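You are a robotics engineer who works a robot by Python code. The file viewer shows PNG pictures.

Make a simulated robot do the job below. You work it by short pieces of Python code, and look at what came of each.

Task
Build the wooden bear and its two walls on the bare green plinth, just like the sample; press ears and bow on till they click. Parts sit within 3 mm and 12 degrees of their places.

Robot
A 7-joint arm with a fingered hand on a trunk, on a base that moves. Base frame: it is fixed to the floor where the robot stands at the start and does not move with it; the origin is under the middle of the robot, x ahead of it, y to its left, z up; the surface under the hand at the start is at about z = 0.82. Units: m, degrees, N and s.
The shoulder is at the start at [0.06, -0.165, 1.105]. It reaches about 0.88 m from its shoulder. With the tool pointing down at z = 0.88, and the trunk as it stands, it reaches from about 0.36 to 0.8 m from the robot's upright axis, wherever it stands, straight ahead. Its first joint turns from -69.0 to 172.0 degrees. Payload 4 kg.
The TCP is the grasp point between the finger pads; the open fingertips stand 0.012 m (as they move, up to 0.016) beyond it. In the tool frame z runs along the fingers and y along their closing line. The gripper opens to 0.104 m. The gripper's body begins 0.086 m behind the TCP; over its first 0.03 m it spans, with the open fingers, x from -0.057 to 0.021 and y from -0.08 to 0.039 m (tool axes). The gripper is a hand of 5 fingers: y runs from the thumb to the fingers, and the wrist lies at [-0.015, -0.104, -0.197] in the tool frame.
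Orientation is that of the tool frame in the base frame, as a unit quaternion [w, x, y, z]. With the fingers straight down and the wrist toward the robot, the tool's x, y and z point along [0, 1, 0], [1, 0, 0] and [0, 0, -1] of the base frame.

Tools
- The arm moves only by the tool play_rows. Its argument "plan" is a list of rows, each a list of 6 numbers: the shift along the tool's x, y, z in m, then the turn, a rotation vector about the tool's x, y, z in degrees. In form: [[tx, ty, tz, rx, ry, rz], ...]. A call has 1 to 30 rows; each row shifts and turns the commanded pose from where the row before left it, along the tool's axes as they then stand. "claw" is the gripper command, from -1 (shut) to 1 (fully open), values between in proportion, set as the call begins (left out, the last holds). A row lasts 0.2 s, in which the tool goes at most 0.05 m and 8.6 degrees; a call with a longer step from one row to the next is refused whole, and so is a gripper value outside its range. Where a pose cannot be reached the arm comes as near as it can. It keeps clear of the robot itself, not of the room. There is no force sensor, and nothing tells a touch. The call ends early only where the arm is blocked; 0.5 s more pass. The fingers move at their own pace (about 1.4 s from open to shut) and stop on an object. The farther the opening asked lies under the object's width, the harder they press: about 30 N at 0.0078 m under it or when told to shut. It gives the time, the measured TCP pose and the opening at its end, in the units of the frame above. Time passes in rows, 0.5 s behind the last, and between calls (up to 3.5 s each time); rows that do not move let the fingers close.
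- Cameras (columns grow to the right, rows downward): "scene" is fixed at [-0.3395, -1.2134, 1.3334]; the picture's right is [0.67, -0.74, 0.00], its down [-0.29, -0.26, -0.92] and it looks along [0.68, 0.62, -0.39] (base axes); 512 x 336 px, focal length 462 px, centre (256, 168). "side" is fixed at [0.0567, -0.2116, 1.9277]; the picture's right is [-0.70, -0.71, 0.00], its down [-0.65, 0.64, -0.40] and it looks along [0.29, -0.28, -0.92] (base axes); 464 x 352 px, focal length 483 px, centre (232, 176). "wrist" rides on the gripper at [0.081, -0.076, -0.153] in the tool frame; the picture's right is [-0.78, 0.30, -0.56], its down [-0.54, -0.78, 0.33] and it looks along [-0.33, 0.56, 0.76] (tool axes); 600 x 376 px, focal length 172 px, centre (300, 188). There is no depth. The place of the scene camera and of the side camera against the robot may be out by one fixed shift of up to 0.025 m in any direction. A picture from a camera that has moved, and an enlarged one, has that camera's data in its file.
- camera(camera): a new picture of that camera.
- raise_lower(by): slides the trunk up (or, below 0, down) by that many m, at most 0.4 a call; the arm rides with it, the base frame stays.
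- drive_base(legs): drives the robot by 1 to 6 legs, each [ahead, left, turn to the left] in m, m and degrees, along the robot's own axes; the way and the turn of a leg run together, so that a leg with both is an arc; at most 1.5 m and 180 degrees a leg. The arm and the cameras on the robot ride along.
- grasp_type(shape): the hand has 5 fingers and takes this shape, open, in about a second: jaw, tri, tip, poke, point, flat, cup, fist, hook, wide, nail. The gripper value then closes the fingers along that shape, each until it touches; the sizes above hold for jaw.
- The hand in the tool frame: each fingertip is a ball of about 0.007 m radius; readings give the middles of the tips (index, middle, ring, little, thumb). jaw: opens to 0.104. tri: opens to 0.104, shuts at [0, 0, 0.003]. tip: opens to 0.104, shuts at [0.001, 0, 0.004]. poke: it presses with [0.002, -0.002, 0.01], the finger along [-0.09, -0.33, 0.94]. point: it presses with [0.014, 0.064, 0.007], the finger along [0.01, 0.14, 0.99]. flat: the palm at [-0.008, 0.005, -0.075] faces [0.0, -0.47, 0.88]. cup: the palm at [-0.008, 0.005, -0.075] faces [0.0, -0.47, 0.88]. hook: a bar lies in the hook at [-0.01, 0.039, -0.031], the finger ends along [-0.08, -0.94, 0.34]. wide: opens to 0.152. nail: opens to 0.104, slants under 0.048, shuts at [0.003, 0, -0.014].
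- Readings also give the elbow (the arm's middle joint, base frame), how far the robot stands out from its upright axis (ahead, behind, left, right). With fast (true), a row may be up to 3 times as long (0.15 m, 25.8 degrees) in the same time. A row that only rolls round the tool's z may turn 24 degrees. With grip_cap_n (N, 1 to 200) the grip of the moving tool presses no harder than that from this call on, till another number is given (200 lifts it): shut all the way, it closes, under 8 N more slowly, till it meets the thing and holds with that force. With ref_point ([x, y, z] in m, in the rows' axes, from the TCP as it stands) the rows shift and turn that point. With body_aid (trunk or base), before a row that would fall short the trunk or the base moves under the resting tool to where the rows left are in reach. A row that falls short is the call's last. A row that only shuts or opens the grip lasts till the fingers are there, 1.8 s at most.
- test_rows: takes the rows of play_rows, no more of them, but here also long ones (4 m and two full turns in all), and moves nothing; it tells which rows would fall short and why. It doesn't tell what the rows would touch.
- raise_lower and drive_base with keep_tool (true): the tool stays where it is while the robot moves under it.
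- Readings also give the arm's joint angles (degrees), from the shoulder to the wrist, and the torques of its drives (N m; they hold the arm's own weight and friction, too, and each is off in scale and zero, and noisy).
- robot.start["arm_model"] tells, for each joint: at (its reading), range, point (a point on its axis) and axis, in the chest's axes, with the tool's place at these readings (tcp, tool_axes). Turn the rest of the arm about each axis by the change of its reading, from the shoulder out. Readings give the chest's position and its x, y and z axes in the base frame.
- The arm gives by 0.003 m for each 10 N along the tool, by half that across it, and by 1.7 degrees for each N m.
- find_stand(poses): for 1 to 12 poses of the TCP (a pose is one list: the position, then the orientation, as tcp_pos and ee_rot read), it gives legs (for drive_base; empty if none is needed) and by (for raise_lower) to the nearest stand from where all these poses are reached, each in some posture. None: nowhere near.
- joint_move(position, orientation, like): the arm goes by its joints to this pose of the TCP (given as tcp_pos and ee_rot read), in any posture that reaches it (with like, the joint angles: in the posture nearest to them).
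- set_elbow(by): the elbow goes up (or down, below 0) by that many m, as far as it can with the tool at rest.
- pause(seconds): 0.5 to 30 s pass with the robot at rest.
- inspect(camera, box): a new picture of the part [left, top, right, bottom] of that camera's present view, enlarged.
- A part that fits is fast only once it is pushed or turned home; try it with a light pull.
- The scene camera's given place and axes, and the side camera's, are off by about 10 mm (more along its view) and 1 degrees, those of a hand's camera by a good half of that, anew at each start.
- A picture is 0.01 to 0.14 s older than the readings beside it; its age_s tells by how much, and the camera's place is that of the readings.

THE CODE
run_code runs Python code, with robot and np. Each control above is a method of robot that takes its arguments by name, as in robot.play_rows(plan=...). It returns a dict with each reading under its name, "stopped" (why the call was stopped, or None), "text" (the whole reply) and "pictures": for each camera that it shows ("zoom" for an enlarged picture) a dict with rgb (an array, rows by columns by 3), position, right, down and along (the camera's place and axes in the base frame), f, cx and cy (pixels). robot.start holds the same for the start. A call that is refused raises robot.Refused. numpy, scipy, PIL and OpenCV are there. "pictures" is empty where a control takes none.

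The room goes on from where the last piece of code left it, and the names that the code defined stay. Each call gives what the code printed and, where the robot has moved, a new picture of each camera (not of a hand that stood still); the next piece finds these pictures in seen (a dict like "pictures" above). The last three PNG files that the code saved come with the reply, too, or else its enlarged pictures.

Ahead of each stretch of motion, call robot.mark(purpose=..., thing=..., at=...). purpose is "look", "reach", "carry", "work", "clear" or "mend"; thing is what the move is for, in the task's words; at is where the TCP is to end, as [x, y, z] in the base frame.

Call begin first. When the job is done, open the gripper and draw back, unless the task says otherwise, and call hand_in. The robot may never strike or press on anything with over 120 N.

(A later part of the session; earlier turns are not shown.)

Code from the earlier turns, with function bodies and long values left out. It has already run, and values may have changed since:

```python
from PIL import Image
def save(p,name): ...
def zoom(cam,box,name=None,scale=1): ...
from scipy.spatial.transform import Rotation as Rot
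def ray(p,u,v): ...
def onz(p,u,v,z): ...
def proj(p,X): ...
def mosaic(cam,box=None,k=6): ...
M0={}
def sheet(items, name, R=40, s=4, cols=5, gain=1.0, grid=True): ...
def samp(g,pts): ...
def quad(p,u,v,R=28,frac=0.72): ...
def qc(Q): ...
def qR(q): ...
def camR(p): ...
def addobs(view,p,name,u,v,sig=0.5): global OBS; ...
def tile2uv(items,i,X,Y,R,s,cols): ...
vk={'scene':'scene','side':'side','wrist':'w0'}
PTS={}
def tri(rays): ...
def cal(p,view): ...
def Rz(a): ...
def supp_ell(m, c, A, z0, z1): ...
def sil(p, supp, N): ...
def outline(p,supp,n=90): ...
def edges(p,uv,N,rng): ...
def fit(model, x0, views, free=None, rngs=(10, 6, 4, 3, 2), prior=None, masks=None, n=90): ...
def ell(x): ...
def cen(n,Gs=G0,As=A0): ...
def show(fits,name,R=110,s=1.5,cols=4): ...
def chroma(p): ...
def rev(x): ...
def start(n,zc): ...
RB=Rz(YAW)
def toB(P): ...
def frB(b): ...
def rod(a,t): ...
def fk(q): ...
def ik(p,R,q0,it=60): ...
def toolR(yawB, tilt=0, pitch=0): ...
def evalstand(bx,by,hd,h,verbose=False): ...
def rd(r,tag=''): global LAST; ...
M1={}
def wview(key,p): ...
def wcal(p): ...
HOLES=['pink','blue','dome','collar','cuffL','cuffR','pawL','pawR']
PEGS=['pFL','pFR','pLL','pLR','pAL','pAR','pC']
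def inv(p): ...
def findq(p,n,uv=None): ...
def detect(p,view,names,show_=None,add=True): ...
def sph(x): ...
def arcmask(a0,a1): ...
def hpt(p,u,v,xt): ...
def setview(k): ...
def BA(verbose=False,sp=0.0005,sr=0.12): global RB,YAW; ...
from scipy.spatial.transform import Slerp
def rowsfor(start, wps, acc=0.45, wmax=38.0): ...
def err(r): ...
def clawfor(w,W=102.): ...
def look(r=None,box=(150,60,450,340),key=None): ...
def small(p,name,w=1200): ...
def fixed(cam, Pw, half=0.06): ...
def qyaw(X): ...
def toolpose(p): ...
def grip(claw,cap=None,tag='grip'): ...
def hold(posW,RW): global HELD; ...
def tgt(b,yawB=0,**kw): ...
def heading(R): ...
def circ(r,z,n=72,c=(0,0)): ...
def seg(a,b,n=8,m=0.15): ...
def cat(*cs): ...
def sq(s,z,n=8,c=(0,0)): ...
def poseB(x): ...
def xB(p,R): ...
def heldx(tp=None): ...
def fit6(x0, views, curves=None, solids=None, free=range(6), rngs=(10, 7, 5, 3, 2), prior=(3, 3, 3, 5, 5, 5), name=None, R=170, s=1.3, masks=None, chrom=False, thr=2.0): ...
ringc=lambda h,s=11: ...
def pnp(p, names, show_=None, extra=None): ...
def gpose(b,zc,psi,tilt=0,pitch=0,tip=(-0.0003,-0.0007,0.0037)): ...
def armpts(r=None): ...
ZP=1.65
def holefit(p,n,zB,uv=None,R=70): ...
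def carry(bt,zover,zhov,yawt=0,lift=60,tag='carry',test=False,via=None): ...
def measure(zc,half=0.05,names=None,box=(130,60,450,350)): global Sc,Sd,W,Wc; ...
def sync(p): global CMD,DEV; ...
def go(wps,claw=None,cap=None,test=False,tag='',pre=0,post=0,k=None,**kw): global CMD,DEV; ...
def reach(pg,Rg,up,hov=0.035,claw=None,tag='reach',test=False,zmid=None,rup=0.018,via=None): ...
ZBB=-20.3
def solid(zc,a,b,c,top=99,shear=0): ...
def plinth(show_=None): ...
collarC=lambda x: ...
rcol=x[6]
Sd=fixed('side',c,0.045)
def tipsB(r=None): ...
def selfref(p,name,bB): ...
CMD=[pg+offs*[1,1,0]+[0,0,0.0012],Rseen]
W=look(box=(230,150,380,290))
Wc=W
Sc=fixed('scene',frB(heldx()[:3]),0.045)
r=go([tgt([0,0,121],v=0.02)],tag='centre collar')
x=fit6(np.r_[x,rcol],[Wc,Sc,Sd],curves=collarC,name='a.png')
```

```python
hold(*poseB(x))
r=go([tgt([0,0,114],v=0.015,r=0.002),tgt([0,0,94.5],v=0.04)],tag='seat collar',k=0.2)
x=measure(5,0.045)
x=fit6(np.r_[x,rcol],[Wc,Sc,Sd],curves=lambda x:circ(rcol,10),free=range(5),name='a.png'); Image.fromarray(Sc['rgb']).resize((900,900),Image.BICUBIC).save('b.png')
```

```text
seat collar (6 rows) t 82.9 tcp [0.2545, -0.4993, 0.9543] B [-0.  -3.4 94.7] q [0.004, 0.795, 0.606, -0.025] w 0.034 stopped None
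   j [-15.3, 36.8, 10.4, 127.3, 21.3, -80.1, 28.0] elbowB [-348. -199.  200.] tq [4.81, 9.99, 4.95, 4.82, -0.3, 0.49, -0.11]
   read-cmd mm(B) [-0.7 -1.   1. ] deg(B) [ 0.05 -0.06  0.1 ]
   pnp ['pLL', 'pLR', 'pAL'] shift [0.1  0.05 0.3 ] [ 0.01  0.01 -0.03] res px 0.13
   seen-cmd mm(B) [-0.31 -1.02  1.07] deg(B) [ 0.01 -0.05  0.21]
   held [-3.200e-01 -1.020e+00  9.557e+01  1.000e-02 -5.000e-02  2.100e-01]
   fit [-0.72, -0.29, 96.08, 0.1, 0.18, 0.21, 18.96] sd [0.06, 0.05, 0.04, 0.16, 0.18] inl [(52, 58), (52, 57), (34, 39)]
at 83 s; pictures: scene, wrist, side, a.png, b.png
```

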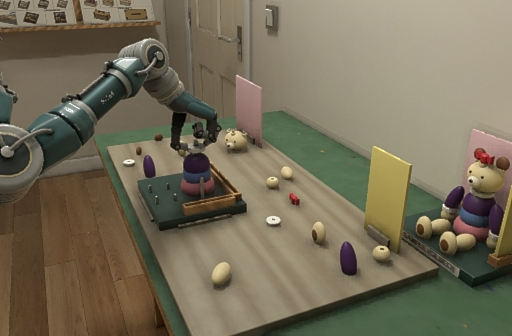

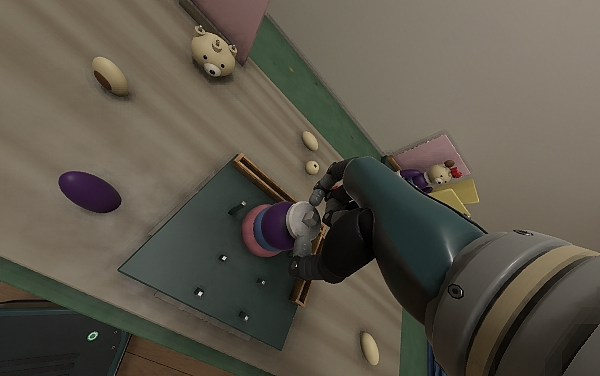

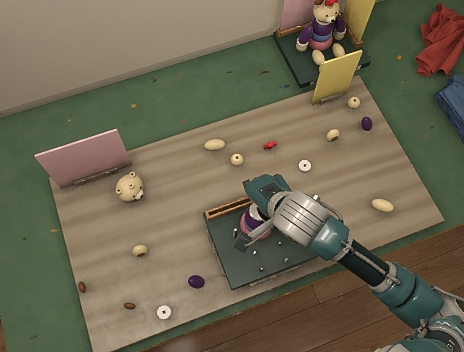

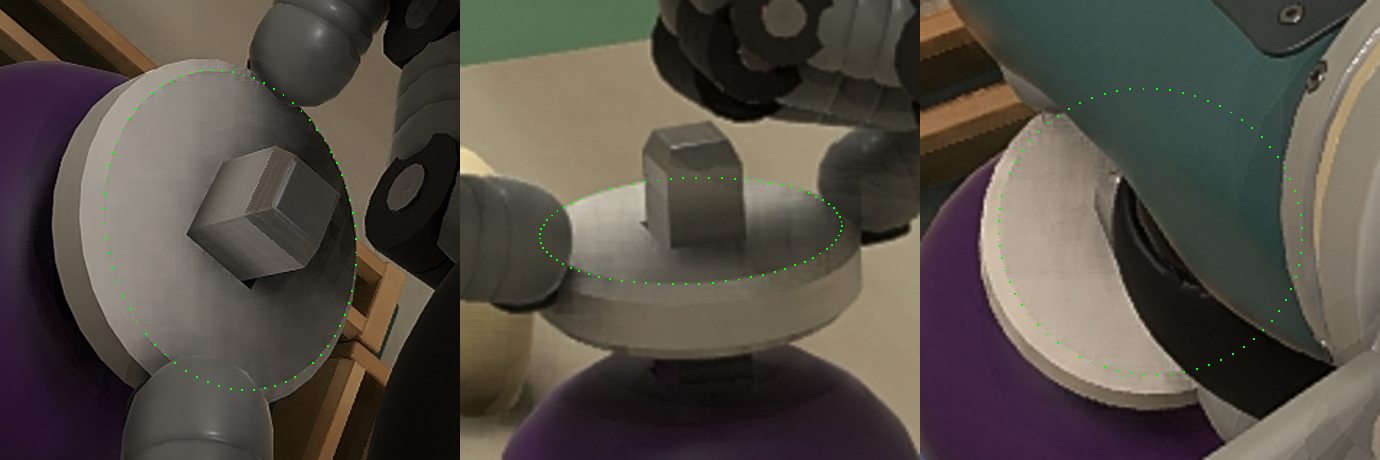

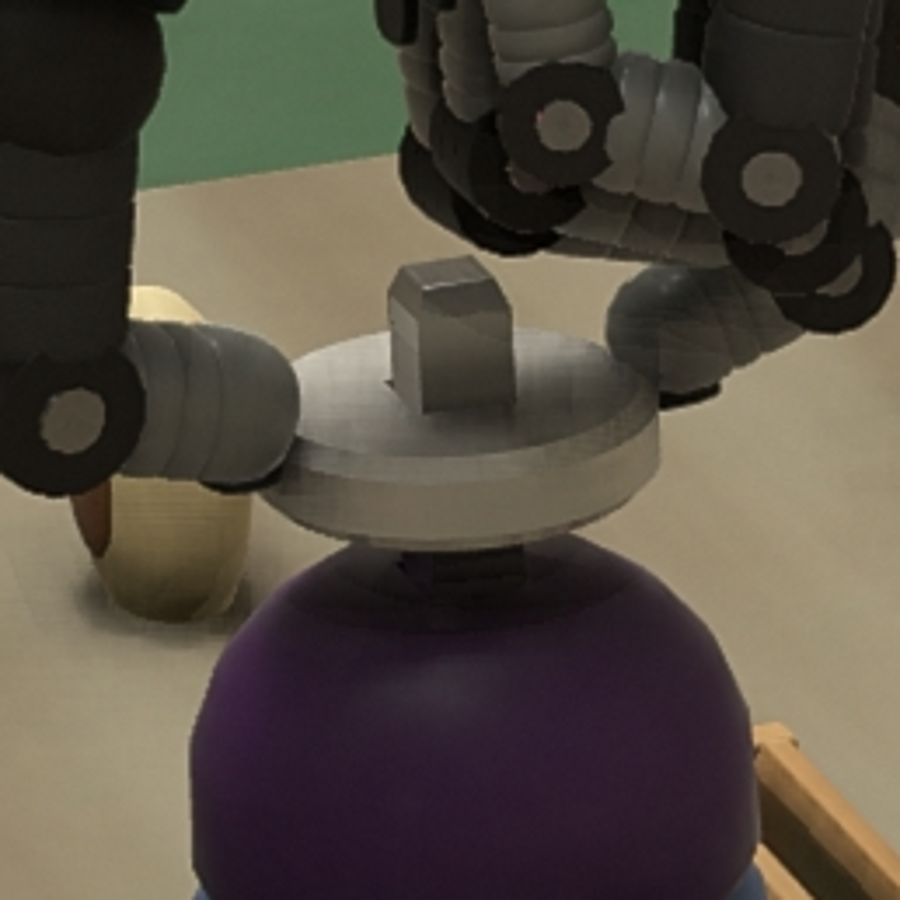

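```python
r=go([dict(p=CMD[0]+RB@np.array([0,0.5,-2.5])*1e-3)],tag='down',k=0)
robot.mark(purpose='clear',thing='white collar',at=(CMD[0]+[0,0,0.04]).tolist())
r=grip(clawfor(47,104),tag='open')
Sc=fixed('scene',frB([0,0,95]),0.045); Image.fromarray(Sc['rgb']).resize((700,700),Image.BICUBIC).save('b.png')
x=fit6([0,0,85.7,0,0,0],[Sc],curves=lambda x:circ(rcol,10),free=[0,2],name='a.png')
from scipy.spatial import cKDTree
def chain(a,b,ra,rb,n=4): return [(*(np.array(a,float)*(1-t)+np.array(b,float)*t),ra*(1-t)+rb*t) for t in np.linspace(0,1,n)]
def hand(shape,h):
    s=[]; I=lambda a,b,c:np.array([np.interp(h,[8,26,59],[a[k],b[k],c[k]]) for k in range(3)])
    def finger(x):
        tip=I((x,8,4),(x,26,4),(x,59,4)); dip=I((x,22,-6),(x,39,-8),(x,63,-13)); pip=I((x,34,-34),(x,45,-37),(x,60,-41))
        if shape=='nail': tip=np.array([x,h,-13]); dip=np.array([x,h+17,-15]); pip=np.array([x,min(h+24,52),-43])
        return chain(tip,dip,7.3,9,3)+chain(dip,pip,9,9.5)+chain(pip,(x,30,-82),9.5,10,5)
    def curled(x,xt,dz,zt): return chain((xt,-6,zt),(x,0,-35+dz),7.5,9.5,3)+chain((x,0,-35+dz),(x,28+dz*.6,-33+dz),9.5,9.5)+chain((x,28+dz*.6,-33+dz),(x-2,30,-80),9.5,11,5)
    if shape=='tri': s+=finger(8.7)+finger(-9)
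    else: s+=finger(1.5)+curled(-10,-9,0,-52)
    s+=curled(-27,-25,0,-58)+curled(-41,-37,-8,-64)
    tip=np.array([0,-h,3]); ip=I((0,-21,-14),(0,-36,-17),(0,-56,-19)); mp=I((0,-26,-46),(0,-33,-47),(0,-44,-49))
    if shape=='nail': tip=np.array([1,-h,-14]); ip=np.array([1,-h-20,-14]); mp=np.array([0,-h*.6-27,-46])
    s+=chain(tip,ip,8,10.5,3)+chain(ip,mp,10.5,11.5)+chain(mp+[0,1,-12],(-2,-35,-85),14,19,3)
    for x in(4,-10,-25,-40): s+=chain((x,22,-88),(x*.8-3,-22,-108),17,19,4)+chain((x*.8-3,-22,-108),(x*.5-8,-50,-130),19,28,3)
    s+=chain((-15,-60,-140),(-15,-85,-170),38,42,3)+[(-15,-104,-197,58),(87,-86,-167,36)]+chain((10,-88,-170),(70,-86,-167),14,14)
    return np.array(s)
def c_ell(b,zc,a,bb,c,top=99,yaw=0,shear=0,n=1500):
    i=np.arange(n)+.5; z=1-2*i/n; ph=i*2.399963; P=np.c_[a*np.sqrt(1-z*z)*np.cos(ph),bb*np.sqrt(1-z*z)*np.sin(ph),np.clip(zc+c*z,0,top)]
    P[:,1]+=shear*P[:,2]; return P@Rz(yaw).T+b
def c_box(lo,hi,st=2.5):
    g=[np.linspace(l,h,max(2,int((h-l)/st)+1)) for l,h in zip(lo,hi)]; P=np.stack(np.meshgrid(*g,indexing='ij'),-1).reshape(-1,3)
    return P[((P==np.array(lo))|(P==np.array(hi))).any(1)]
SH={'paw':(11.4,15.4,15.4,15.6,23),'cuff':(5,15,15,30,10),'arm':(16,14.4,14.4,34.2,99),'leg':(11,25.8,13.9,15.5,99),'foot':(17.5,11.3,16.9,24.8,99),'ear':(9.4,7,12.75,12.7,99),'head':(24.8,29.2,33.9,29,99),'bow':(9,7,19,12,18)}
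def c_part(kind,b,yaw=0):
    P=c_ell(np.array(b,float),*SH[kind],yaw=yaw,shear=.3 if kind=='arm' else 0,n=3000 if kind=='head' else 900)
    if kind=='head':
        P=np.concatenate([P]+[c_ell(np.array(b)+Rz(yaw)@np.array(q),*s,n=250) for q,s in[((4.6,24.6,35),(12,7,7,30,22)),((4.6,-24.6,35),(12,7,7,30,22)),((-12.4,0,45),(8,7,7,30,16)),((-27,0,10),(9,10,13,9,99))]])
    return P
def pB(n):
    # start place of a loose part in the final calibration
    return toB(PTS[n])
A0={c:cal(M0[c],vk[c]) for c in M0}; A1={'scene':cal(M1['scene'],'scene'),'side':cal(M1['side'],'side'),'wrist':cal(M1['wrist'],'w1')}
SOL={k:solid(*v,shear=.3 if k=='arm' else 0) for k,v in SH.items()}
LOOSE={}
for n,kind,b,yw,vs in [('ear1','ear',(9.5,407.5),-87.4,[A0['side'],A0['wrist'],A0['scene']]),('ear2','ear',(-66.6,322),-30,[A0['side'],A0['wrist']]),('footL','foot',(39.8,266),0,[A0['side'],A0['wrist'],A0['scene']]),('footR','foot',(149.8,-265.3),0,[A0['side'],A0['wrist'],A0['scene']]),('leg1','leg',(-57.2,-296),48.6,[A0['side'],A0['scene']]),('leg2','leg',(233,16.5),76.8,[A1['side'],A0['scene'],A1['wrist']]),('armL','arm',(-70.6,165.5),0,[A0['side'],A0['wrist'],A0['scene']]),('armR','arm',(149.8,-365.5),0,[A0['side'],A0['wrist'],A0['scene']]),('head','head',(191.7,244.7),35.3,[A0['side'],A0['wrist'],A0['scene']])]:
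    print(n,end=''); x=fit6([*b,ZBB,0,0,yw],vs,solids=[SOL[kind]],free=[0,1,5],rngs=(5,3,2),chrom=kind=='ear'); LOOSE[n]=(kind,x)
for n,kind,yw in[('pawL','paw',-11.5),('pawR','paw',29.7),('cuffL','cuff',-5.4),('cuffR','cuff',-36.8)]: LOOSE[n]=(kind,np.r_[pB(n)[:2],ZBB,0,0,yw])
LOOSE['bow']=('bow',np.r_[184,-112,ZBB,0,0,0])
OB={'plinth':c_box((-114,-105,ZP-1),(72,105,ZP),4),'board':np.zeros((1,3))+[0,0,-500],
'slotB':c_box((49,-89,ZP),(67.5,99.5,19.3)),'slotS':c_box((-60,-102.5,ZP),(48,-84,19.3)),
'body':np.concatenate([c_ell(np.array([0,0,ZP]),9.7,37.3,37.3,28.9,27,n=4000),c_ell(np.array([0,0,28.7]),12.4,31,31,24.3,24,n=3000),c_ell(np.array([0,0,52.7]),9,29.2,29.2,28,33,n=3000),c_ell(np.array([0,0,85.7]),5,21,21,30,10,n=3000)]),
'pC':c_box((-5,-5,90),(5,5,119),2),'pw':c_box((257.3,221,ZBB),(263.3,400,155.2),3),'yw':c_box((257,-361,ZBB),(263,-261,155.2),3)}
for n in PEGS[:6]: b=pB(n); OB[n]=c_box((b[0]-3,b[1]-3,ZP),(b[0]+3,b[1]+3,b[2]),2)
for n,(k,x) in LOOSE.items(): OB[n]=c_part(k,x[:3],x[5])
TREES={}
def clear(p,R,shape,h,skip=(),n=3,extra=None):
    Hs=hand(shape,h); C=toB(p+Hs[:,:3]@R.T*1e-3); out=[(round(float((C[:,2]-Hs[:,3]).min()-ZBB),1),'board',None)]
    for k,P in {**OB,**(extra or {})}.items():
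        if k in skip or k=='board': continue
        if id(P) not in TREES: TREES[id(P)]=(P,cKDTree(P))
        d=TREES[id(P)][1].query(C)[0]-Hs[:,3]; i=d.argmin(); out.append((round(float(d[i]),1),k,Hs[i,:3].round().astype(int).tolist()))
    return sorted(out,key=lambda t:t[0])[:n]
for nm,yy in(('right paw',-56.15),('left paw',56.15)):
    for psi,tl in([(0,0),(0,10),(-10,8),(-20,5),(15,5)] if yy<0 else [(0,-30),(0,-36),(15,-25),(15,-32),(25,-25),(30,-20)]):
        for up in(0,10):
            p,R=gpose((-8,yy),ZP+11.4+up,psi,tl); print(nm,psi,tl,up,clear(p,R,'tri',26,skip=('plinth',)))
```

```text
down (1 rows) t 83.4 tcp [0.2552, -0.4984, 0.9524] B [ 0.3 -2.3 92.8] q [0.004, 0.795, 0.606, -0.025] w 0.0339 stopped None
   j [-15.5, 36.7, 10.3, 127.2, 21.0, -79.8, 28.0] elbowB [-349. -201.  200.] tq [3.92, 9.52, 4.94, 4.54, -0.2, 0.33, -0.11]
   read-cmd mm(B) [-0.1  0.6  0.5] deg(B) [ 0.04 -0.01 -0.11]
open t 84.9 tcp [0.2549, -0.498, 0.9519] B [-0.1 -2.  92.3] q [0.004, 0.795, 0.606, -0.025] w 0.0483 stopped None
   j [-15.5, 36.6, 10.3, 127.2, 21.0, -79.7, 28.0] elbowB [-349. -201.  200.] tq [5.28, 10.35, 5.47, 4.71, -0.32, 0.6, -0.06]
   read-cmd mm(B) [-0.5  0.9  0. ] deg(B) [ 0.04 -0.01 -0.11]
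   tips [[0.6, 30.5, -13.1], [-9.7, -4.1, -47.0], [-25.0, -7.8, -56.3], [-37.7, -7.2, -62.7], [1.3, -32.7, -14.1]]
   fit [-0.01, 0.0, 85.74, 0.0, 0.0, 0.0] sd [0.07, 0.04] inl [(57, 61)]
ear1   fit [9.46, 406.15, -20.3, 0.0, 0.0, -87.11] sd [0.03, 0.03, 0.3] inl [(90, 90), (90, 90), (90, 90)]
ear2   fit [-66.21, 321.07, -20.3, 0.0, 0.0, -29.97] sd [0.02, 0.03, 0.27] inl [(90, 90), (90, 90)]
footL   fit [39.56, 265.02, -20.3, 0.0, 0.0, -0.09] sd [0.03, 0.04, 0.4] inl [(87, 90), (78, 88), (76, 89)]
footR   fit [149.29, -265.06, -20.3, 0.0, 0.0, -0.07] sd [0.03, 0.04, 0.34] inl [(74, 86), (84, 89), (77, 89)]
leg1   fit [-57.19, -295.59, -20.3, 0.0, 0.0, 48.94] sd [0.04, 0.06, 0.2] inl [(77, 90), (90, 90)]
leg2   fit [232.71, 15.94, -20.3, 0.0, 0.0, 75.79] sd [0.05, 0.06, 0.26] inl [(78, 90), (76, 79), (62, 71)]
armL   fit [-70.4, 165.11, -20.3, 0.0, 0.0, 0.08] sd [0.04, 0.02, 0.3] inl [(84, 90), (90, 90), (90, 90)]
armR   fit [149.44, -365.01, -20.3, 0.0, 0.0, 0.65] sd [0.04, 0.03, 0.3] inl [(82, 90), (90, 90), (89, 90)]
head   fit [191.12, 244.01, -20.3, 0.0, 0.0, 33.3] sd [0.05, 0.06, 0.69] inl [(61, 81), (63, 82), (78, 86)]
right paw 0 0 0 [(6.2, 'body', [9, 26, 4]), (9.2, 'slotB', [9, 39, -8]), (10.9, 'slotS', [-9, 39, -8])]
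right paw 0 0 10 [(7.9, 'body', [9, 26, 4]), (12.2, 'slotS', [-9, 26, 4]), (14.2, 'slotB', [9, 39, -8])]
right paw 0 10 0 [(6.4, 'body', [9, 26, 4]), (8.7, 'slotB', [-9, 39, -8]), (8.7, 'slotS', [-9, 39, -8])]
right paw 0 10 10 [(8.5, 'body', [9, 26, 4]), (11.8, 'slotS', [-9, 32, -2]), (13.1, 'slotB', [-9, 39, -8])]
right paw -10 8 0 [(2.7, 'slotS', [-9, 39, -8]), (8.9, 'slotB', [9, 39, -8]), (11.2, 'body', [9, 26, 4])]
right paw -10 8 10 [(7.1, 'slotS', [-9, 32, -2]), (13.0, 'body', [9, 26, 4]), (13.9, 'pAR', [0, -26, 3])]
right paw -20 5 0 [(-2.0, 'slotS', [-9, 39, -8]), (9.1, 'slotB', [9, 39, -8]), (11.7, 'body', [0, -26, 3])]
right paw -20 5 10 [(3.6, 'slotS', [-9, 32, -2]), (13.4, 'body', [0, -26, 3]), (13.5, 'pAR', [0, -26, 3])]
right paw 15 5 0 [(-1.0, 'body', [9, 26, 4]), (7.8, 'slotB', [-9, 39, -8]), (10.6, 'slotS', [0, -31, -7])]
right paw 15 5 10 [(1.3, 'body', [9, 26, 4]), (12.8, 'slotB', [-9, 39, -8]), (13.8, 'pAR', [0, -26, 3])]
left paw 0 -30 0 [(-6.2, 'pAL', [-27, 0, -35]), (6.8, 'body', [-41, 8, -42]), (8.0, 'slotB', [9, 41, -18])]
left paw 0 -30 10 [(3.7, 'pAL', [-27, 0, -35]), (10.5, 'body', [-41, 8, -42]), (10.7, 'slotB', [9, 39, -8])]
left paw 0 -36 0 [(-6.2, 'pAL', [-27, 0, -35]), (7.2, 'slotB', [9, 41, -18]), (8.4, 'body', [-9, 26, 4])]
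left paw 0 -36 10 [(3.8, 'pAL', [-27, 0, -35]), (10.1, 'slotB', [9, 39, -8]), (11.3, 'body', [-9, 26, 4])]
left paw 15 -25 0 [(-4.5, 'pAL', [-27, 0, -35]), (2.7, 'body', [-41, 0, -43]), (10.6, 'slotB', [-9, 39, -8])]
left paw 15 -25 10 [(3.9, 'pAL', [-27, 0, -35]), (6.6, 'body', [-41, 0, -43]), (15.4, 'slotB', [9, 39, -8])]
left paw 15 -32 0 [(-6.1, 'pAL', [-27, 0, -35]), (10.2, 'body', [-41, 0, -43]), (11.2, 'slotB', [-9, 39, -8])]
left paw 15 -32 10 [(3.8, 'pAL', [-27, 0, -35]), (13.8, 'body', [-41, 0, -43]), (15.0, 'slotB', [9, 39, -8])]
left paw 25 -25 0 [(-4.9, 'pAL', [-27, 0, -35]), (3.7, 'body', [-41, 0, -43]), (12.4, 'slotB', [-9, 39, -8])]
left paw 25 -25 10 [(3.7, 'pAL', [-27, 0, -35]), (7.5, 'body', [-41, 0, -43]), (17.8, 'slotB', [-9, 39, -8])]
left paw 30 -20 0 [(-1.7, 'pAL', [-27, 0, -35]), (-0.1, 'body', [-41, 0, -43]), (12.9, 'slotB', [-9, 39, -8])]
left paw 30 -20 10 [(3.6, 'body', [-41, 0, -43]), (4.6, 'pAL', [-27, 0, -35]), (18.1, 'slotB', [-9, 39, -8])]
at 85 s; pictures: scene, wrist, side, b.png, a.png
```

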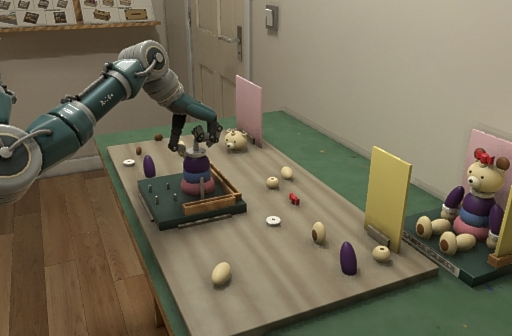

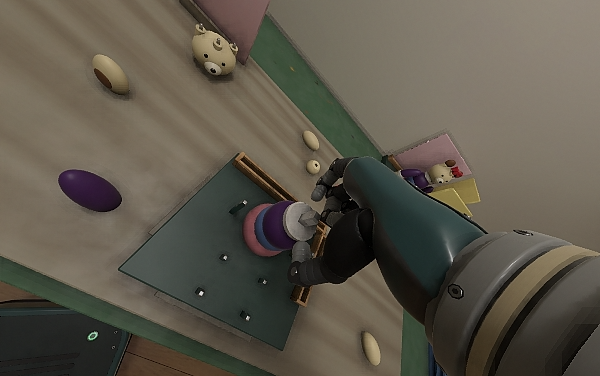

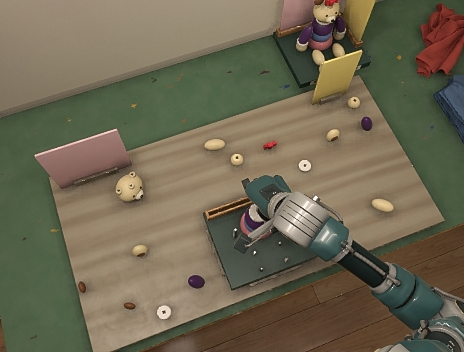

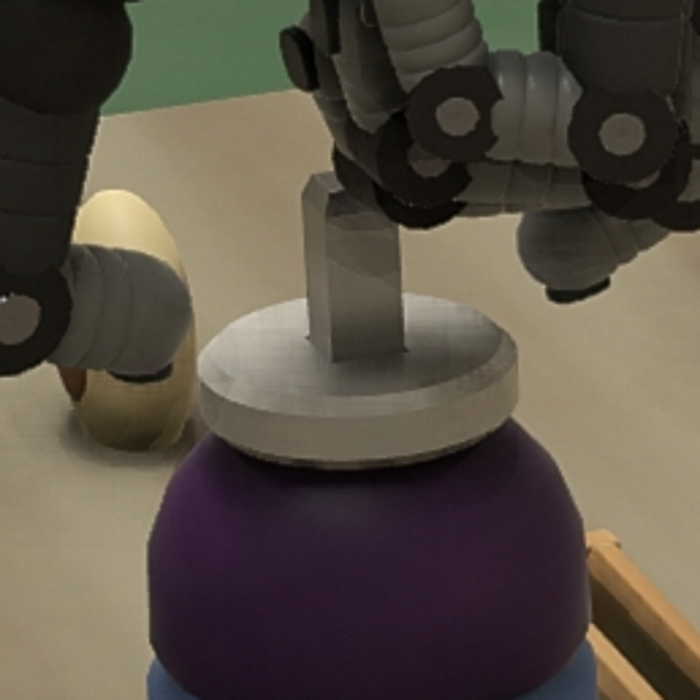

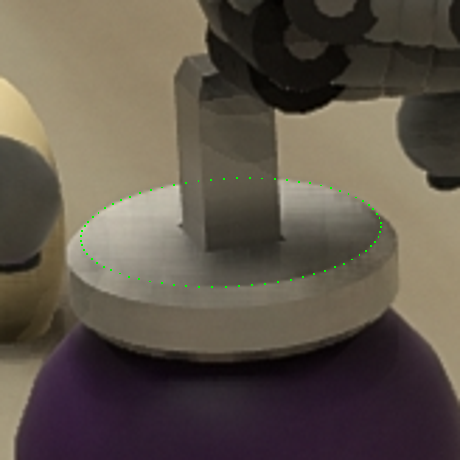

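```python
def chest(r=None,dh=0):
    r=r or LAST; return np.array(r['chest position'])+[0,0,dh],np.array(r['chest axes']).T
rng_=np.random.default_rng(0)
def reachable(p,R,dh=0,seeds=6,q0=None):
    c,Rc=chest(dh=dh); qs=[np.radians(LAST['joint angles']) if q0 is None else q0]+[np.radians([rng_.uniform(-20,70),rng_.uniform(20,90),rng_.uniform(-50,50),90,rng_.uniform(-90,90),-80,rng_.uniform(-150,150)]) for _ in range(seeds)]
    sols=[ik(Rc.T@(p-c),Rc.T@R,q,50) for q in qs]; b=max(sols,key=lambda s:s[2]-1e4*max(s[1]-5e-4,0))
    return np.degrees(b[0]).round(0).tolist(),round(b[1]*1e3,1),round(b[2]),toB(c+Rc@b[3][3]).round(0).tolist()
for psi in(140,155,170,185):
    for z in(13,80):
        for dh in(0,0.08):
            p,R=gpose((-8,56),z,psi,0); print(psi,z,dh,reachable(p,R,dh),clear(p,R,'tri',26,skip=('plinth',),n=2) if dh==0 else '')
for psi in(-160,-135,-110,110,135,160):
    for b in((-70,170),(149,-360)):
        p,R=gpose(b,0,psi,0); print('pick',b,psi,reachable(p,R))
```

```text
140 13 0 ([35.0, 57.0, -53.0, 82.0, 102.0, -82.0, -106.0], np.float64(0.0), 33, [-157.0, -192.0, 309.0]) [(-4.3, 'body', [0, -31, -7]), (13.0, 'pAL', [-27, 0, -35])]
140 13 0.08 ([29.0, 47.0, -48.0, 69.0, 94.0, -81.0, -114.0], np.float64(0.0), 34, [-168.0, -157.0, 340.0]) 
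140 80 0 ([44.0, 63.0, -59.0, 90.0, 108.0, -83.0, -100.0], np.float64(0.0), 32, [-149.0, -211.0, 352.0]) [(7.7, 'body', [0, -36, -17]), (20.7, 'pC', [0, -34, -37])]
140 80 0.08 ([34.0, 55.0, -53.0, 80.0, 101.0, -82.0, -107.0], np.float64(0.0), 33, [-158.0, -188.0, 382.0]) 
155 13 0 ([49.0, 56.0, -73.0, 79.0, 106.0, -84.0, -117.0], np.float64(0.0), 31, [-127.0, -175.0, 336.0]) [(2.2, 'body', [0, -26, 3]), (13.3, 'pAL', [0, -26, 3])]
155 13 0.08 ([41.0, 47.0, -68.0, 65.0, 100.0, -82.0, -125.0], np.float64(0.0), 33, [-135.0, -142.0, 367.0]) 
155 80 0 ([60.0, 61.0, -80.0, 87.0, 112.0, -86.0, -113.0], np.float64(0.0), 29, [-122.0, -192.0, 379.0]) [(14.1, 'body', [0, -26, 3]), (24.1, 'pAL', [0, -26, 3])]
155 80 0.08 ([48.0, 55.0, -73.0, 77.0, 105.0, -83.0, -119.0], np.float64(0.0), 32, [-127.0, -170.0, 409.0]) 
170 13 0 ([61.0, 53.0, -89.0, 77.0, 109.0, -86.0, -129.0], np.float64(0.0), 29, [-102.0, -153.0, 358.0]) [(8.8, 'body', [0, -26, 3]), (13.9, 'pAL', [0, -26, 3])]
170 13 0.08 ([49.0, 45.0, -80.0, 64.0, 101.0, -84.0, -136.0], np.float64(0.0), 31, [-114.0, -122.0, 382.0]) 
170 80 0 ([75.0, 58.0, -100.0, 85.0, 116.0, -86.0, -125.0], np.float64(0.0), 29, [-97.0, -168.0, 410.0]) [(20.2, 'body', [0, -26, 3]), (24.5, 'pAL', [0, -26, 3])]
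170 80 0.08 ([58.0, 52.0, -88.0, 75.0, 107.0, -85.0, -130.0], np.float64(0.0), 30, [-104.0, -149.0, 429.0]) 
185 13 0 ([70.0, 50.0, -104.0, 77.0, 110.0, -86.0, -140.0], np.float64(0.0), 29, [-82.0, -129.0, 382.0]) [(7.7, 'pLL', [9, 39, -8]), (11.5, 'body', [9, 26, 4])]
185 13 0.08 ([54.0, 43.0, -90.0, 63.0, 100.0, -86.0, -145.0], np.float64(0.1), 27, [-99.0, -104.0, 392.0]) 
185 80 0 ([83.0, 53.0, -112.0, 85.0, 116.0, -88.0, -136.0], np.float64(0.0), 27, [-80.0, -144.0, 431.0]) [(22.5, 'body', [9, 26, 4]), (24.7, 'pAL', [0, -26, 3])]
185 80 0.08 ([67.0, 49.0, -100.0, 75.0, 108.0, -86.0, -140.0], np.float64(0.0), 29, [-85.0, -127.0, 448.0]) 
pick (-70, 170) -160 ([68.0, 35.0, -104.0, 82.0, 104.0, -86.0, -133.0], np.float64(0.0), 29, [-64.0, -49.0, 354.0])
pick (149, -360) -160 ([55.0, 34.0, 81.0, 25.0, -81.0, -95.0, 124.0], np.float64(81.7), 20, [-102.0, -147.0, 350.0])
pick (-70, 170) -135 ([75.0, 29.0, -115.0, 84.0, 101.0, -87.0, -148.0], np.float64(0.1), 24, [-52.0, -9.0, 379.0])
pick (149, -360) -135 ([41.0, 42.0, 20.0, 25.0, -18.0, -93.0, 111.0], np.float64(49.0), 22, [-94.0, -130.0, 349.0])
pick (-70, 170) -110 ([13.0, -23.0, 9.0, 89.0, -61.0, -115.0, 114.0], np.float64(35.5), 0, [-347.0, 168.0, 164.0])
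pick (149, -360) -110 ([56.0, 44.0, 17.0, 2.0, -32.0, -68.0, 100.0], np.float64(7.8), 0, [-110.0, -126.0, 311.0])
pick (-70, 170) 110 ([34.0, 56.0, -64.0, 101.0, 90.0, -50.0, -61.0], np.float64(0.0), 43, [-162.0, -192.0, 302.0])
pick (149, -360) 110 ([53.0, 57.0, -21.0, 6.0, 70.0, -103.0, -150.0], np.float64(127.5), 4, [-167.0, -220.0, 337.0])
pick (-70, 170) 135 ([37.0, 50.0, -61.0, 93.0, 95.0, -70.0, -85.0], np.float64(0.0), 45, [-148.0, -157.0, 283.0])
pick (149, -360) 135 ([54.0, 55.0, -24.0, 7.0, 59.0, -102.0, -170.0], np.float64(121.0), 2, [-161.0, -211.0, 331.0])
pick (-70, 170) 160 ([47.0, 44.0, -72.0, 86.0, 98.0, -81.0, -104.0], np.float64(0.0), 34, [-117.0, -120.0, 294.0])
pick (149, -360) 160 ([52.0, 39.0, 74.0, 25.0, -48.0, -110.0, 158.0], np.float64(122.7), 5, [-112.0, -168.0, 357.0])
at 85 s; pictures: none, as the robot has not moved
```

```python
OB['ywH']=c_box((246,-338,ZBB),(274,-284,-2)); OB['pwH']=c_box((246,262,ZBB),(274,358,-2))
print('pawR pick')
for psi,tl in[(-63,0),(-63,10),(-63,20),(-70,12),(-55,15),(20,0)]:
    p,R=gpose(LOOSE['pawR'][1],ZBB+12.5,psi,tl); print(psi,tl,clear(p,R,'tri',28,skip=('pawR',)),reachable(p,R),reachable(p,R,-0.08)[1:3])
print('pawL pick')
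for psi,tl in[(68.5,0),(158.5,0),(-21,0)]:
    p,R=gpose(LOOSE['pawL'][1],ZBB+11.5,psi,tl); print(psi,tl,clear(p,R,'tri',28,skip=('pawL',)),reachable(p,R))
print('legs, feet')
ex_feet={'fL':c_part('foot',(-99.2,30.1,ZP)),'fR':c_part('foot',(-99.2,-30,ZP))}; ex_legs={'lL':c_part('leg',(-60.2,30.1,ZP)),'lR':c_part('leg',(-60.2,-30,ZP))}
for yy in(30,-30):
    for psi,tl in[(-90,0),(-90,-6),(90,-30)]:
        p,R=gpose((-60.2,yy),ZP+11.5,psi,tl); print('leg',yy,psi,tl,clear(p,R,'tri',25,skip=('plinth',),extra=ex_feet),reachable(p,R))
    for psi,tl in[(-90,0),(90,0),(90,-15)]:
        p,R=gpose((-99.2,yy),ZP+18,psi,tl); print('foot',yy,psi,tl,clear(p,R,'tip',28,skip=('plinth',),extra={**ex_legs,'f':ex_feet['fR' if yy>0 else 'fL']}),reachable(p,R))
    p,R=gpose((-99.2,yy),ZP+18,0,0); print('foot',yy,0,clear(p,R,'tri',23,skip=('plinth',)),reachable(p,R))
```

```text
pawR pick
-63 0 [(-18.0, 'yw', [87, -86, -167]), (4.9, 'board', None), (28.5, 'armR', [-41, 0, -43])] ([43.0, 48.0, -15.0, 18.0, 15.0, -48.0, 59.0], np.float64(9.9), 16, [-97.0, -125.0, 336.0]) (np.float64(0.0), 34)
-63 10 [(-2.7, 'yw', [87, -86, -167]), (3.4, 'board', None), (22.4, 'armR', [-41, 0, -43])] ([48.0, 36.0, 78.0, 24.0, -52.0, -37.0, 33.0], np.float64(0.0), 22, [-113.0, -106.0, 290.0]) (np.float64(0.0), 44)
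-63 20 [(1.9, 'board', None), (17.3, 'armR', [-41, 0, -43]), (19.9, 'yw', [9, 28, 4])] ([23.0, 48.0, 10.0, 34.0, 20.0, -38.0, 59.0], np.float64(0.0), 32, [-183.0, -181.0, 267.0]) (np.float64(0.0), 50)
-70 12 [(-6.1, 'yw', [87, -86, -167]), (3.1, 'board', None), (16.3, 'armR', [-41, 0, -43])] ([40.0, 37.0, 50.0, 25.0, -32.0, -42.0, 52.0], np.float64(0.0), 23, [-130.0, -119.0, 275.0]) (np.float64(0.0), 44)
-55 15 [(2.7, 'board', None), (15.5, 'yw', [9, 28, 4]), (25.0, 'armR', [0, -35, -37])] ([31.0, 58.0, -33.0, 28.0, 52.0, -31.0, 57.0], np.float64(0.0), 26, [-167.0, -204.0, 311.0]) (np.float64(0.0), 46)
20 0 [(-8.2, 'yw', [-9, 38, -60]), (-6.1, 'ywH', [9, 34, -2]), (4.9, 'board', None)] ([27.0, 52.0, 14.0, 25.0, 72.0, -60.0, -66.0], np.float64(74.4), 23, [-130.0, -181.0, 340.0]) (np.float64(45.2), 23)
pawL pick
68.5 0 [(3.9, 'board', None), (13.1, 'leg2', [-9, 40, -8]), (39.2, 'bow', [0, -37, -17])] ([30.0, 45.0, -20.0, 51.0, 85.0, -64.0, -72.0], np.float64(0.0), 49, [-161.0, -151.0, 262.0])
158.5 0 [(3.9, 'board', None), (23.2, 'leg2', [0, -33, -7]), (51.6, 'plinth', [9, 42, -18])] ([64.0, 28.0, -58.0, 6.0, 80.0, -102.0, -162.0], np.float64(53.8), 4, [-83.0, -73.0, 322.0])
-21 0 [(3.9, 'board', None), (13.4, 'leg2', [9, 40, -8]), (40.6, 'bow', [-41, 23, -41])] ([19.0, 44.0, -25.0, 81.0, 15.0, -65.0, 64.0], np.float64(0.0), 50, [-198.0, -162.0, 237.0])
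legs, feet
leg 30 -90 0 [(3.2, 'fL', [-27, 0, -35]), (6.6, 'body', [9, 32, -2]), (11.7, 'pLR', [9, 38, -8])] ([2.0, -13.0, 12.0, 110.0, -53.0, -108.0, 84.0], np.float64(0.1), 7, [-382.0, 91.0, 134.0])
leg 30 -90 -6 [(5.9, 'body', [9, 32, -2]), (7.9, 'fL', [-27, 0, -35]), (11.7, 'pLR', [9, 38, -8])] ([6.0, -16.0, 17.0, 106.0, -57.0, -109.0, 78.0], np.float64(0.1), 6, [-365.0, 115.0, 141.0])
leg 30 90 -30 [(13.4, 'pLL', [0, -25, 3]), (13.4, 'fR', [0, -34, -27]), (15.9, 'body', [0, -25, 3])] ([40.0, 85.0, -97.0, 120.0, -34.0, -14.0, 52.0], np.float64(0.0), 24, [-219.0, -285.0, 425.0])
foot 30 -90 0 [(-4.7, 'f', [2, 40, -8]), (10.7, 'pFR', [2, 40, -8]), (15.4, 'lR', [2, 40, -8])] ([-5.0, -14.0, 8.0, 116.0, -53.0, -110.0, 85.0], np.float64(0.0), 5, [-418.0, 82.0, 134.0])
foot 30 90 0 [(1.4, 'f', [0, -37, -17]), (16.4, 'pFL', [0, -28, 3]), (17.9, 'pFR', [0, -33, -7])] ([22.0, 84.0, -66.0, 114.0, 104.0, -26.0, -62.0], np.float64(0.0), 30, [-222.0, -286.0, 418.0])
foot 30 90 -15 [(1.9, 'f', [0, -37, -17]), (16.4, 'pFL', [0, -28, 3]), (17.8, 'pFR', [0, -33, -7])] ([-25.0, 17.0, 24.0, 121.0, 59.0, -81.0, -82.0], np.float64(0.0), 23, [-448.0, -132.0, 165.0])
foot 30 0 [(3.7, 'pLL', [-9, 30, -2]), (11.6, 'pFL', [0, -23, 3]), (20.6, 'body', [-9, 43, -36])] ([21.0, 75.0, -76.0, 133.0, -1.0, -71.0, 106.0], np.float64(0.1), 11, [-214.0, -269.0, 368.0])
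leg -30 -90 0 [(3.2, 'fR', [-27, 0, -35]), (7.2, 'slotS', [9, 38, -8]), (13.3, 'pLR', [0, -25, 3])] ([-0.0, -9.0, 18.0, 112.0, -48.0, -106.0, 79.0], np.float64(0.1), 9, [-384.0, 62.0, 129.0])
leg -30 -90 -6 [(6.9, 'slotS', [9, 38, -8]), (7.9, 'fR', [-27, 0, -35]), (12.0, 'body', [0, -32, -59])] ([5.0, -13.0, 24.0, 109.0, -54.0, -106.0, 72.0], np.float64(0.1), 9, [-364.0, 95.0, 135.0])
leg -30 90 -30 [(1.3, 'fL', [9, 44, -37]), (8.6, 'body', [-9, 25, 4]), (12.2, 'pLL', [-9, 38, -8])] ([-25.0, 11.0, 36.0, 116.0, 63.0, -76.0, -105.0], np.float64(0.0), 28, [-465.0, -105.0, 157.0])
foot -30 -90 0 [(1.4, 'f', [0, -37, -17]), (16.2, 'pFR', [0, -28, 3]), (18.1, 'pFL', [0, -33, -7])] ([-7.0, -10.0, 16.0, 120.0, -48.0, -107.0, 80.0], np.float64(0.0), 8, [-421.0, 56.0, 130.0])
foot -30 90 0 [(-4.7, 'f', [2, 40, -8]), (10.9, 'pFL', [2, 40, -8]), (16.4, 'pFR', [0, -28, 3])] ([-27.0, 37.0, 23.0, 110.0, 78.0, -81.0, -73.0], np.float64(0.0), 34, [-392.0, -224.0, 220.0])
foot -30 90 -15 [(-4.2, 'f', [2, 40, -8]), (10.5, 'pFL', [2, 40, -8]), (16.4, 'pFR', [0, -28, 3])] ([27.0, 94.0, -83.0, 118.0, -40.0, 6.0, 68.0], np.float64(0.0), 26, [-245.0, -301.0, 469.0])
foot -30 0 [(3.6, 'pLR', [-9, 30, -2]), (11.6, 'pFR', [0, -23, 3]), (20.6, 'body', [9, 43, -36])] ([-32.0, 80.0, -24.0, 132.0, -4.0, -59.0, 102.0], np.float64(0.1), 12, [-267.0, -302.0, 400.0])
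at 85 s; pictures: none, as the robot has not moved
```

```python
def pathclear(wps,shape,h,skip=(),extra=None,start=None):
    rows,XX,RR=rowsfor(start or CMD,wps); out={}
    sl=Slerp(np.arange(len(XX)),Rot.from_matrix(RR))
    for t in np.linspace(0,len(XX)-1,4*len(XX)):
        p=np.array([np.interp(t,np.arange(len(XX)),XX[:,k]) for k in range(3)])
        for d,k,s in clear(p,sl(t).as_matrix(),shape,h,skip,n=4,extra=extra):
            if d<out.get(k,(1e9,))[0]: out[k]=(d,round(t,1))
    print('   path',sorted(out.items(),key=lambda a:a[1][0])[:5])
def reachw(pg,Rg,up,hov=0.035,zmid=None,rup=0.018,via=None,frac=0.35,over=0.045):
    top=CMD[0]+[0,0,up]; d=pg-CMD[0]; d[2]=0; L=np.linalg.norm(d)
    w=[dict(p=top,r=rup)]
    if via is None:
        mid=top+d/L*min(0.09,L*0.45)
        if zmid is not None: mid[2]=frB([0,0,zmid])[2]
        Rm=Slerp([0,1],Rot.from_matrix([CMD[1],Rg]))(frac).as_matrix(); w.append(dict(p=mid,R=Rm,r=0.05))
    else: w+=via
    return w+[dict(p=pg+[0,0,hov+over],R=Rg,r=0.035),dict(p=pg+[0,0,hov],v=0.1)]
pg,Rg=gpose(LOOSE['pawR'][1],ZBB+13,-57,17)
w=reachw(pg,Rg,0.05,0.035); pathclear(w,'nail',31); go(w,test=True)
print(clear(pg+[0,0,0.035],Rg,'tri',59),clear(pg,Rg,'tri',30,skip=('pawR',)))
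```

```text
path [('pC', (1.2, np.float64(0.0))), ('body', (6.6, np.float64(0.0))), ('yw', (21.9, np.float64(12.4))), ('armR', (36.6, np.float64(16.0))), ('pawR', (39.0, np.float64(16.0)))]
16 rows: every row is in reach
[(37.1, 'yw', [4, 22, -88]), (37.1, 'armR', [0, -58, -8]), (37.9, 'board', None)] [(2.9, 'board', None), (17.4, 'yw', [9, 30, 4]), (23.9, 'armR', [-41, 0, -43])]
at 85 s; pictures: scene, wrist, side
```

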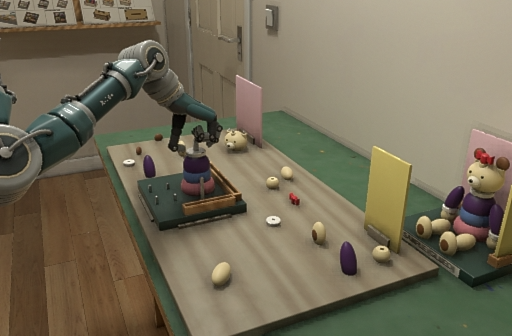

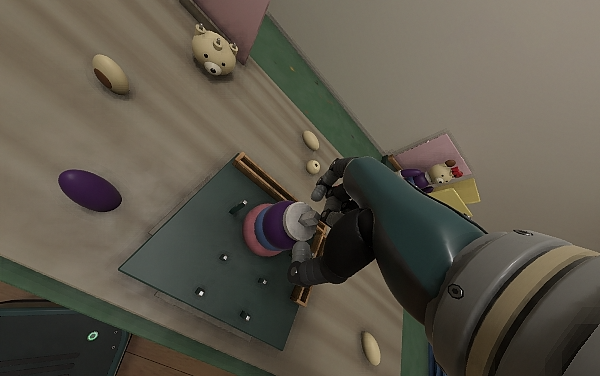

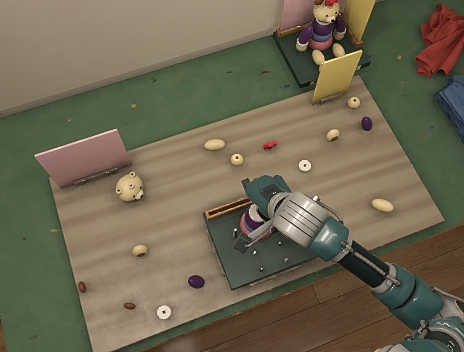

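```python
robot.mark(purpose='reach',thing='paw',at=pg.tolist())
r=go(w,tag='hover paw',cap=8)
r=rd(robot.grasp_type(shape='tri'),'tri')
W=look(box=(150,60,450,340)); Wc=pnp(W,HOLES,'b.png'); sync(Wc); small(Wc,'a.png')
b,yw=holefit(Wc,LOOSE['pawR'][1],2.7,R=50)
```

```text
hover paw (16 rows) t 88.8 tcp [0.3139, -0.9149, 0.8907] B [ 216.8 -362.9   31.1] q [-0.013, 0.986, 0.082, 0.146] w 0.0483 stopped None
   j [21.0, 44.0, 28.4, 44.8, 13.0, -48.7, 43.2] elbowB [-193. -173.  251.] tq [9.68, 17.65, 2.9, 6.4, -0.21, 0.62, -0.15]
   read-cmd mm(B) [-2.1 -1.4 -0.2] deg(B) [ 0.    0.18 -0.52]
tri t 89.7 tcp [0.3138, -0.9146, 0.8906] B [ 216.6 -362.6   31. ] q [-0.013, 0.986, 0.082, 0.146] w 0.0932 stopped None
   j [20.9, 43.9, 28.4, 44.9, 13.0, -48.7, 43.2] elbowB [-193. -173.  251.] tq [10.23, 18.89, 3.41, 6.29, -0.16, 0.72, -0.11]
   pnp [] shift [0. 0. 0.] [0. 0. 0.] res px None
   seen-cmd mm(B) [-2.51 -1.61  0.38] deg(B) [-0.03  0.23 -0.47]
   hole [ 220.49 -360.38    2.7 ] yaw 29.84 sides [6.96 7.03 6.99 6.96]
at 90 s; pictures: scene, wrist, side, b.png, a.png
```

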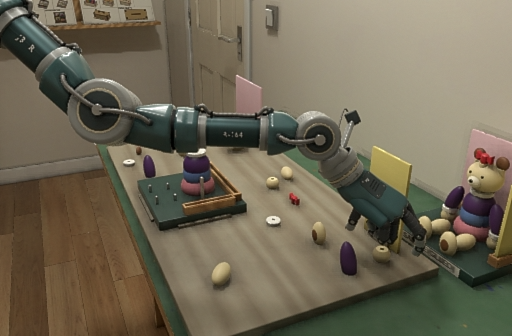

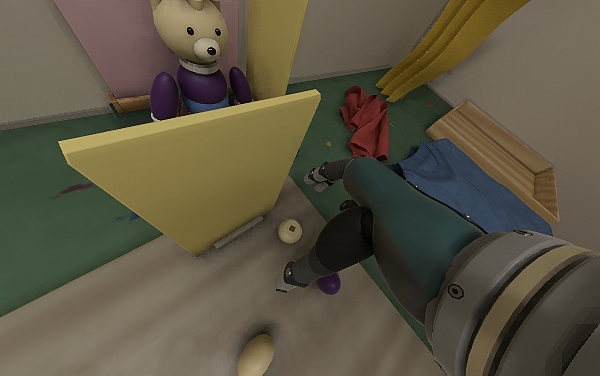

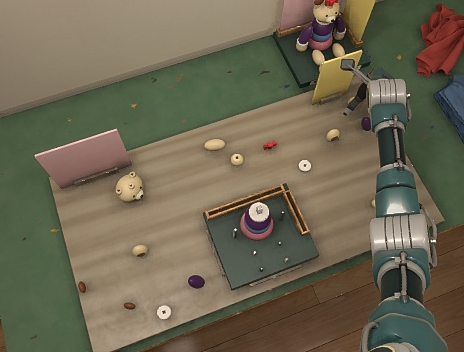

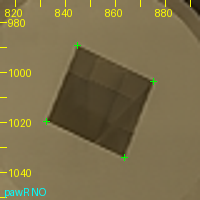

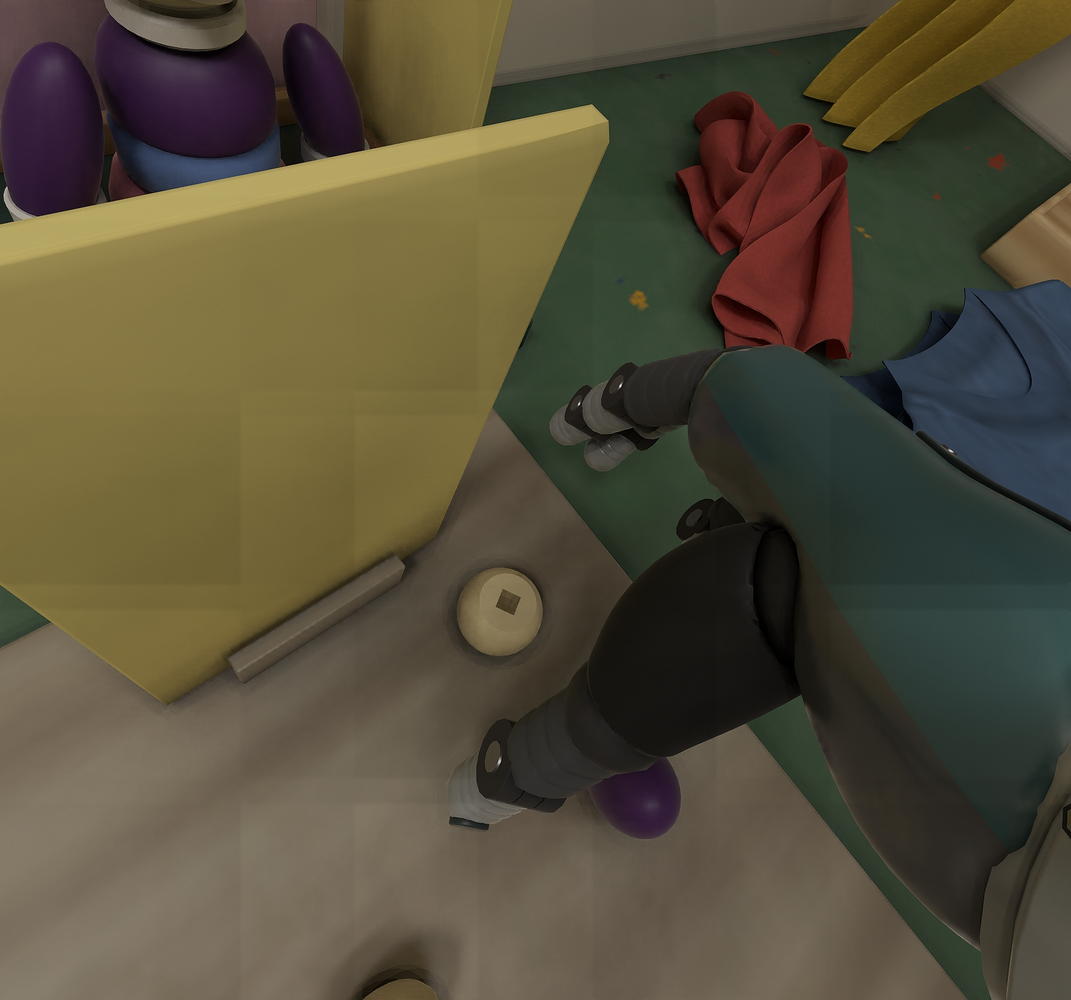

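```python
pg,Rg=gpose(b,ZBB+13,-57,17)
r=go([dict(p=pg+[0,0,0.01],R=Rg,v=0.04,r=0.004),dict(p=pg,v=0.03)],claw=clawfor(43),tag='round paw')
W=look(box=(250,170,360,270)); Wc=W; sync(Wc)
b1,yw=holefit(Wc,b,2.7,R=55); cT=CMD[1].T@(frB([b1[0],b1[1],ZBB+13])-CMD[0])*1e3; print('centre in tool',cT,tipsB()[[0,1,4],2]-ZBB)
```

```text
round paw (6 rows) t 92.3 tcp [0.3139, -0.9165, 0.8568] B [ 217.4 -364.4   -2.8] q [-0.014, 0.986, 0.087, 0.144] w 0.0427 stopped None
   j [24.9, 43.7, 26.6, 34.8, 12.9, -41.0, 40.9] elbowB [-178. -165.  254.] tq [10.49, 17.63, 2.93, 6.55, -0.08, 0.7, -0.1]
   read-cmd mm(B) [-2.8 -3.   0.9] deg(B) [-0.08  0.39  0.07]
   seen-cmd mm(B) [-3.18 -2.98  1.25] deg(B) [-0.08  0.35  0.1 ]
   hole [ 218.98 -361.61    2.7 ] yaw 30.28 sides [6.97 7.02 7.03 7.04]
centre in tool [ 1.61499484 -1.23391907  5.57250403] [16.39769684 11.40797997 14.66850997]
at 92 s; pictures: scene, wrist, side, 890_zoom.png, 891_zoom.png, 892_zoom.png
```

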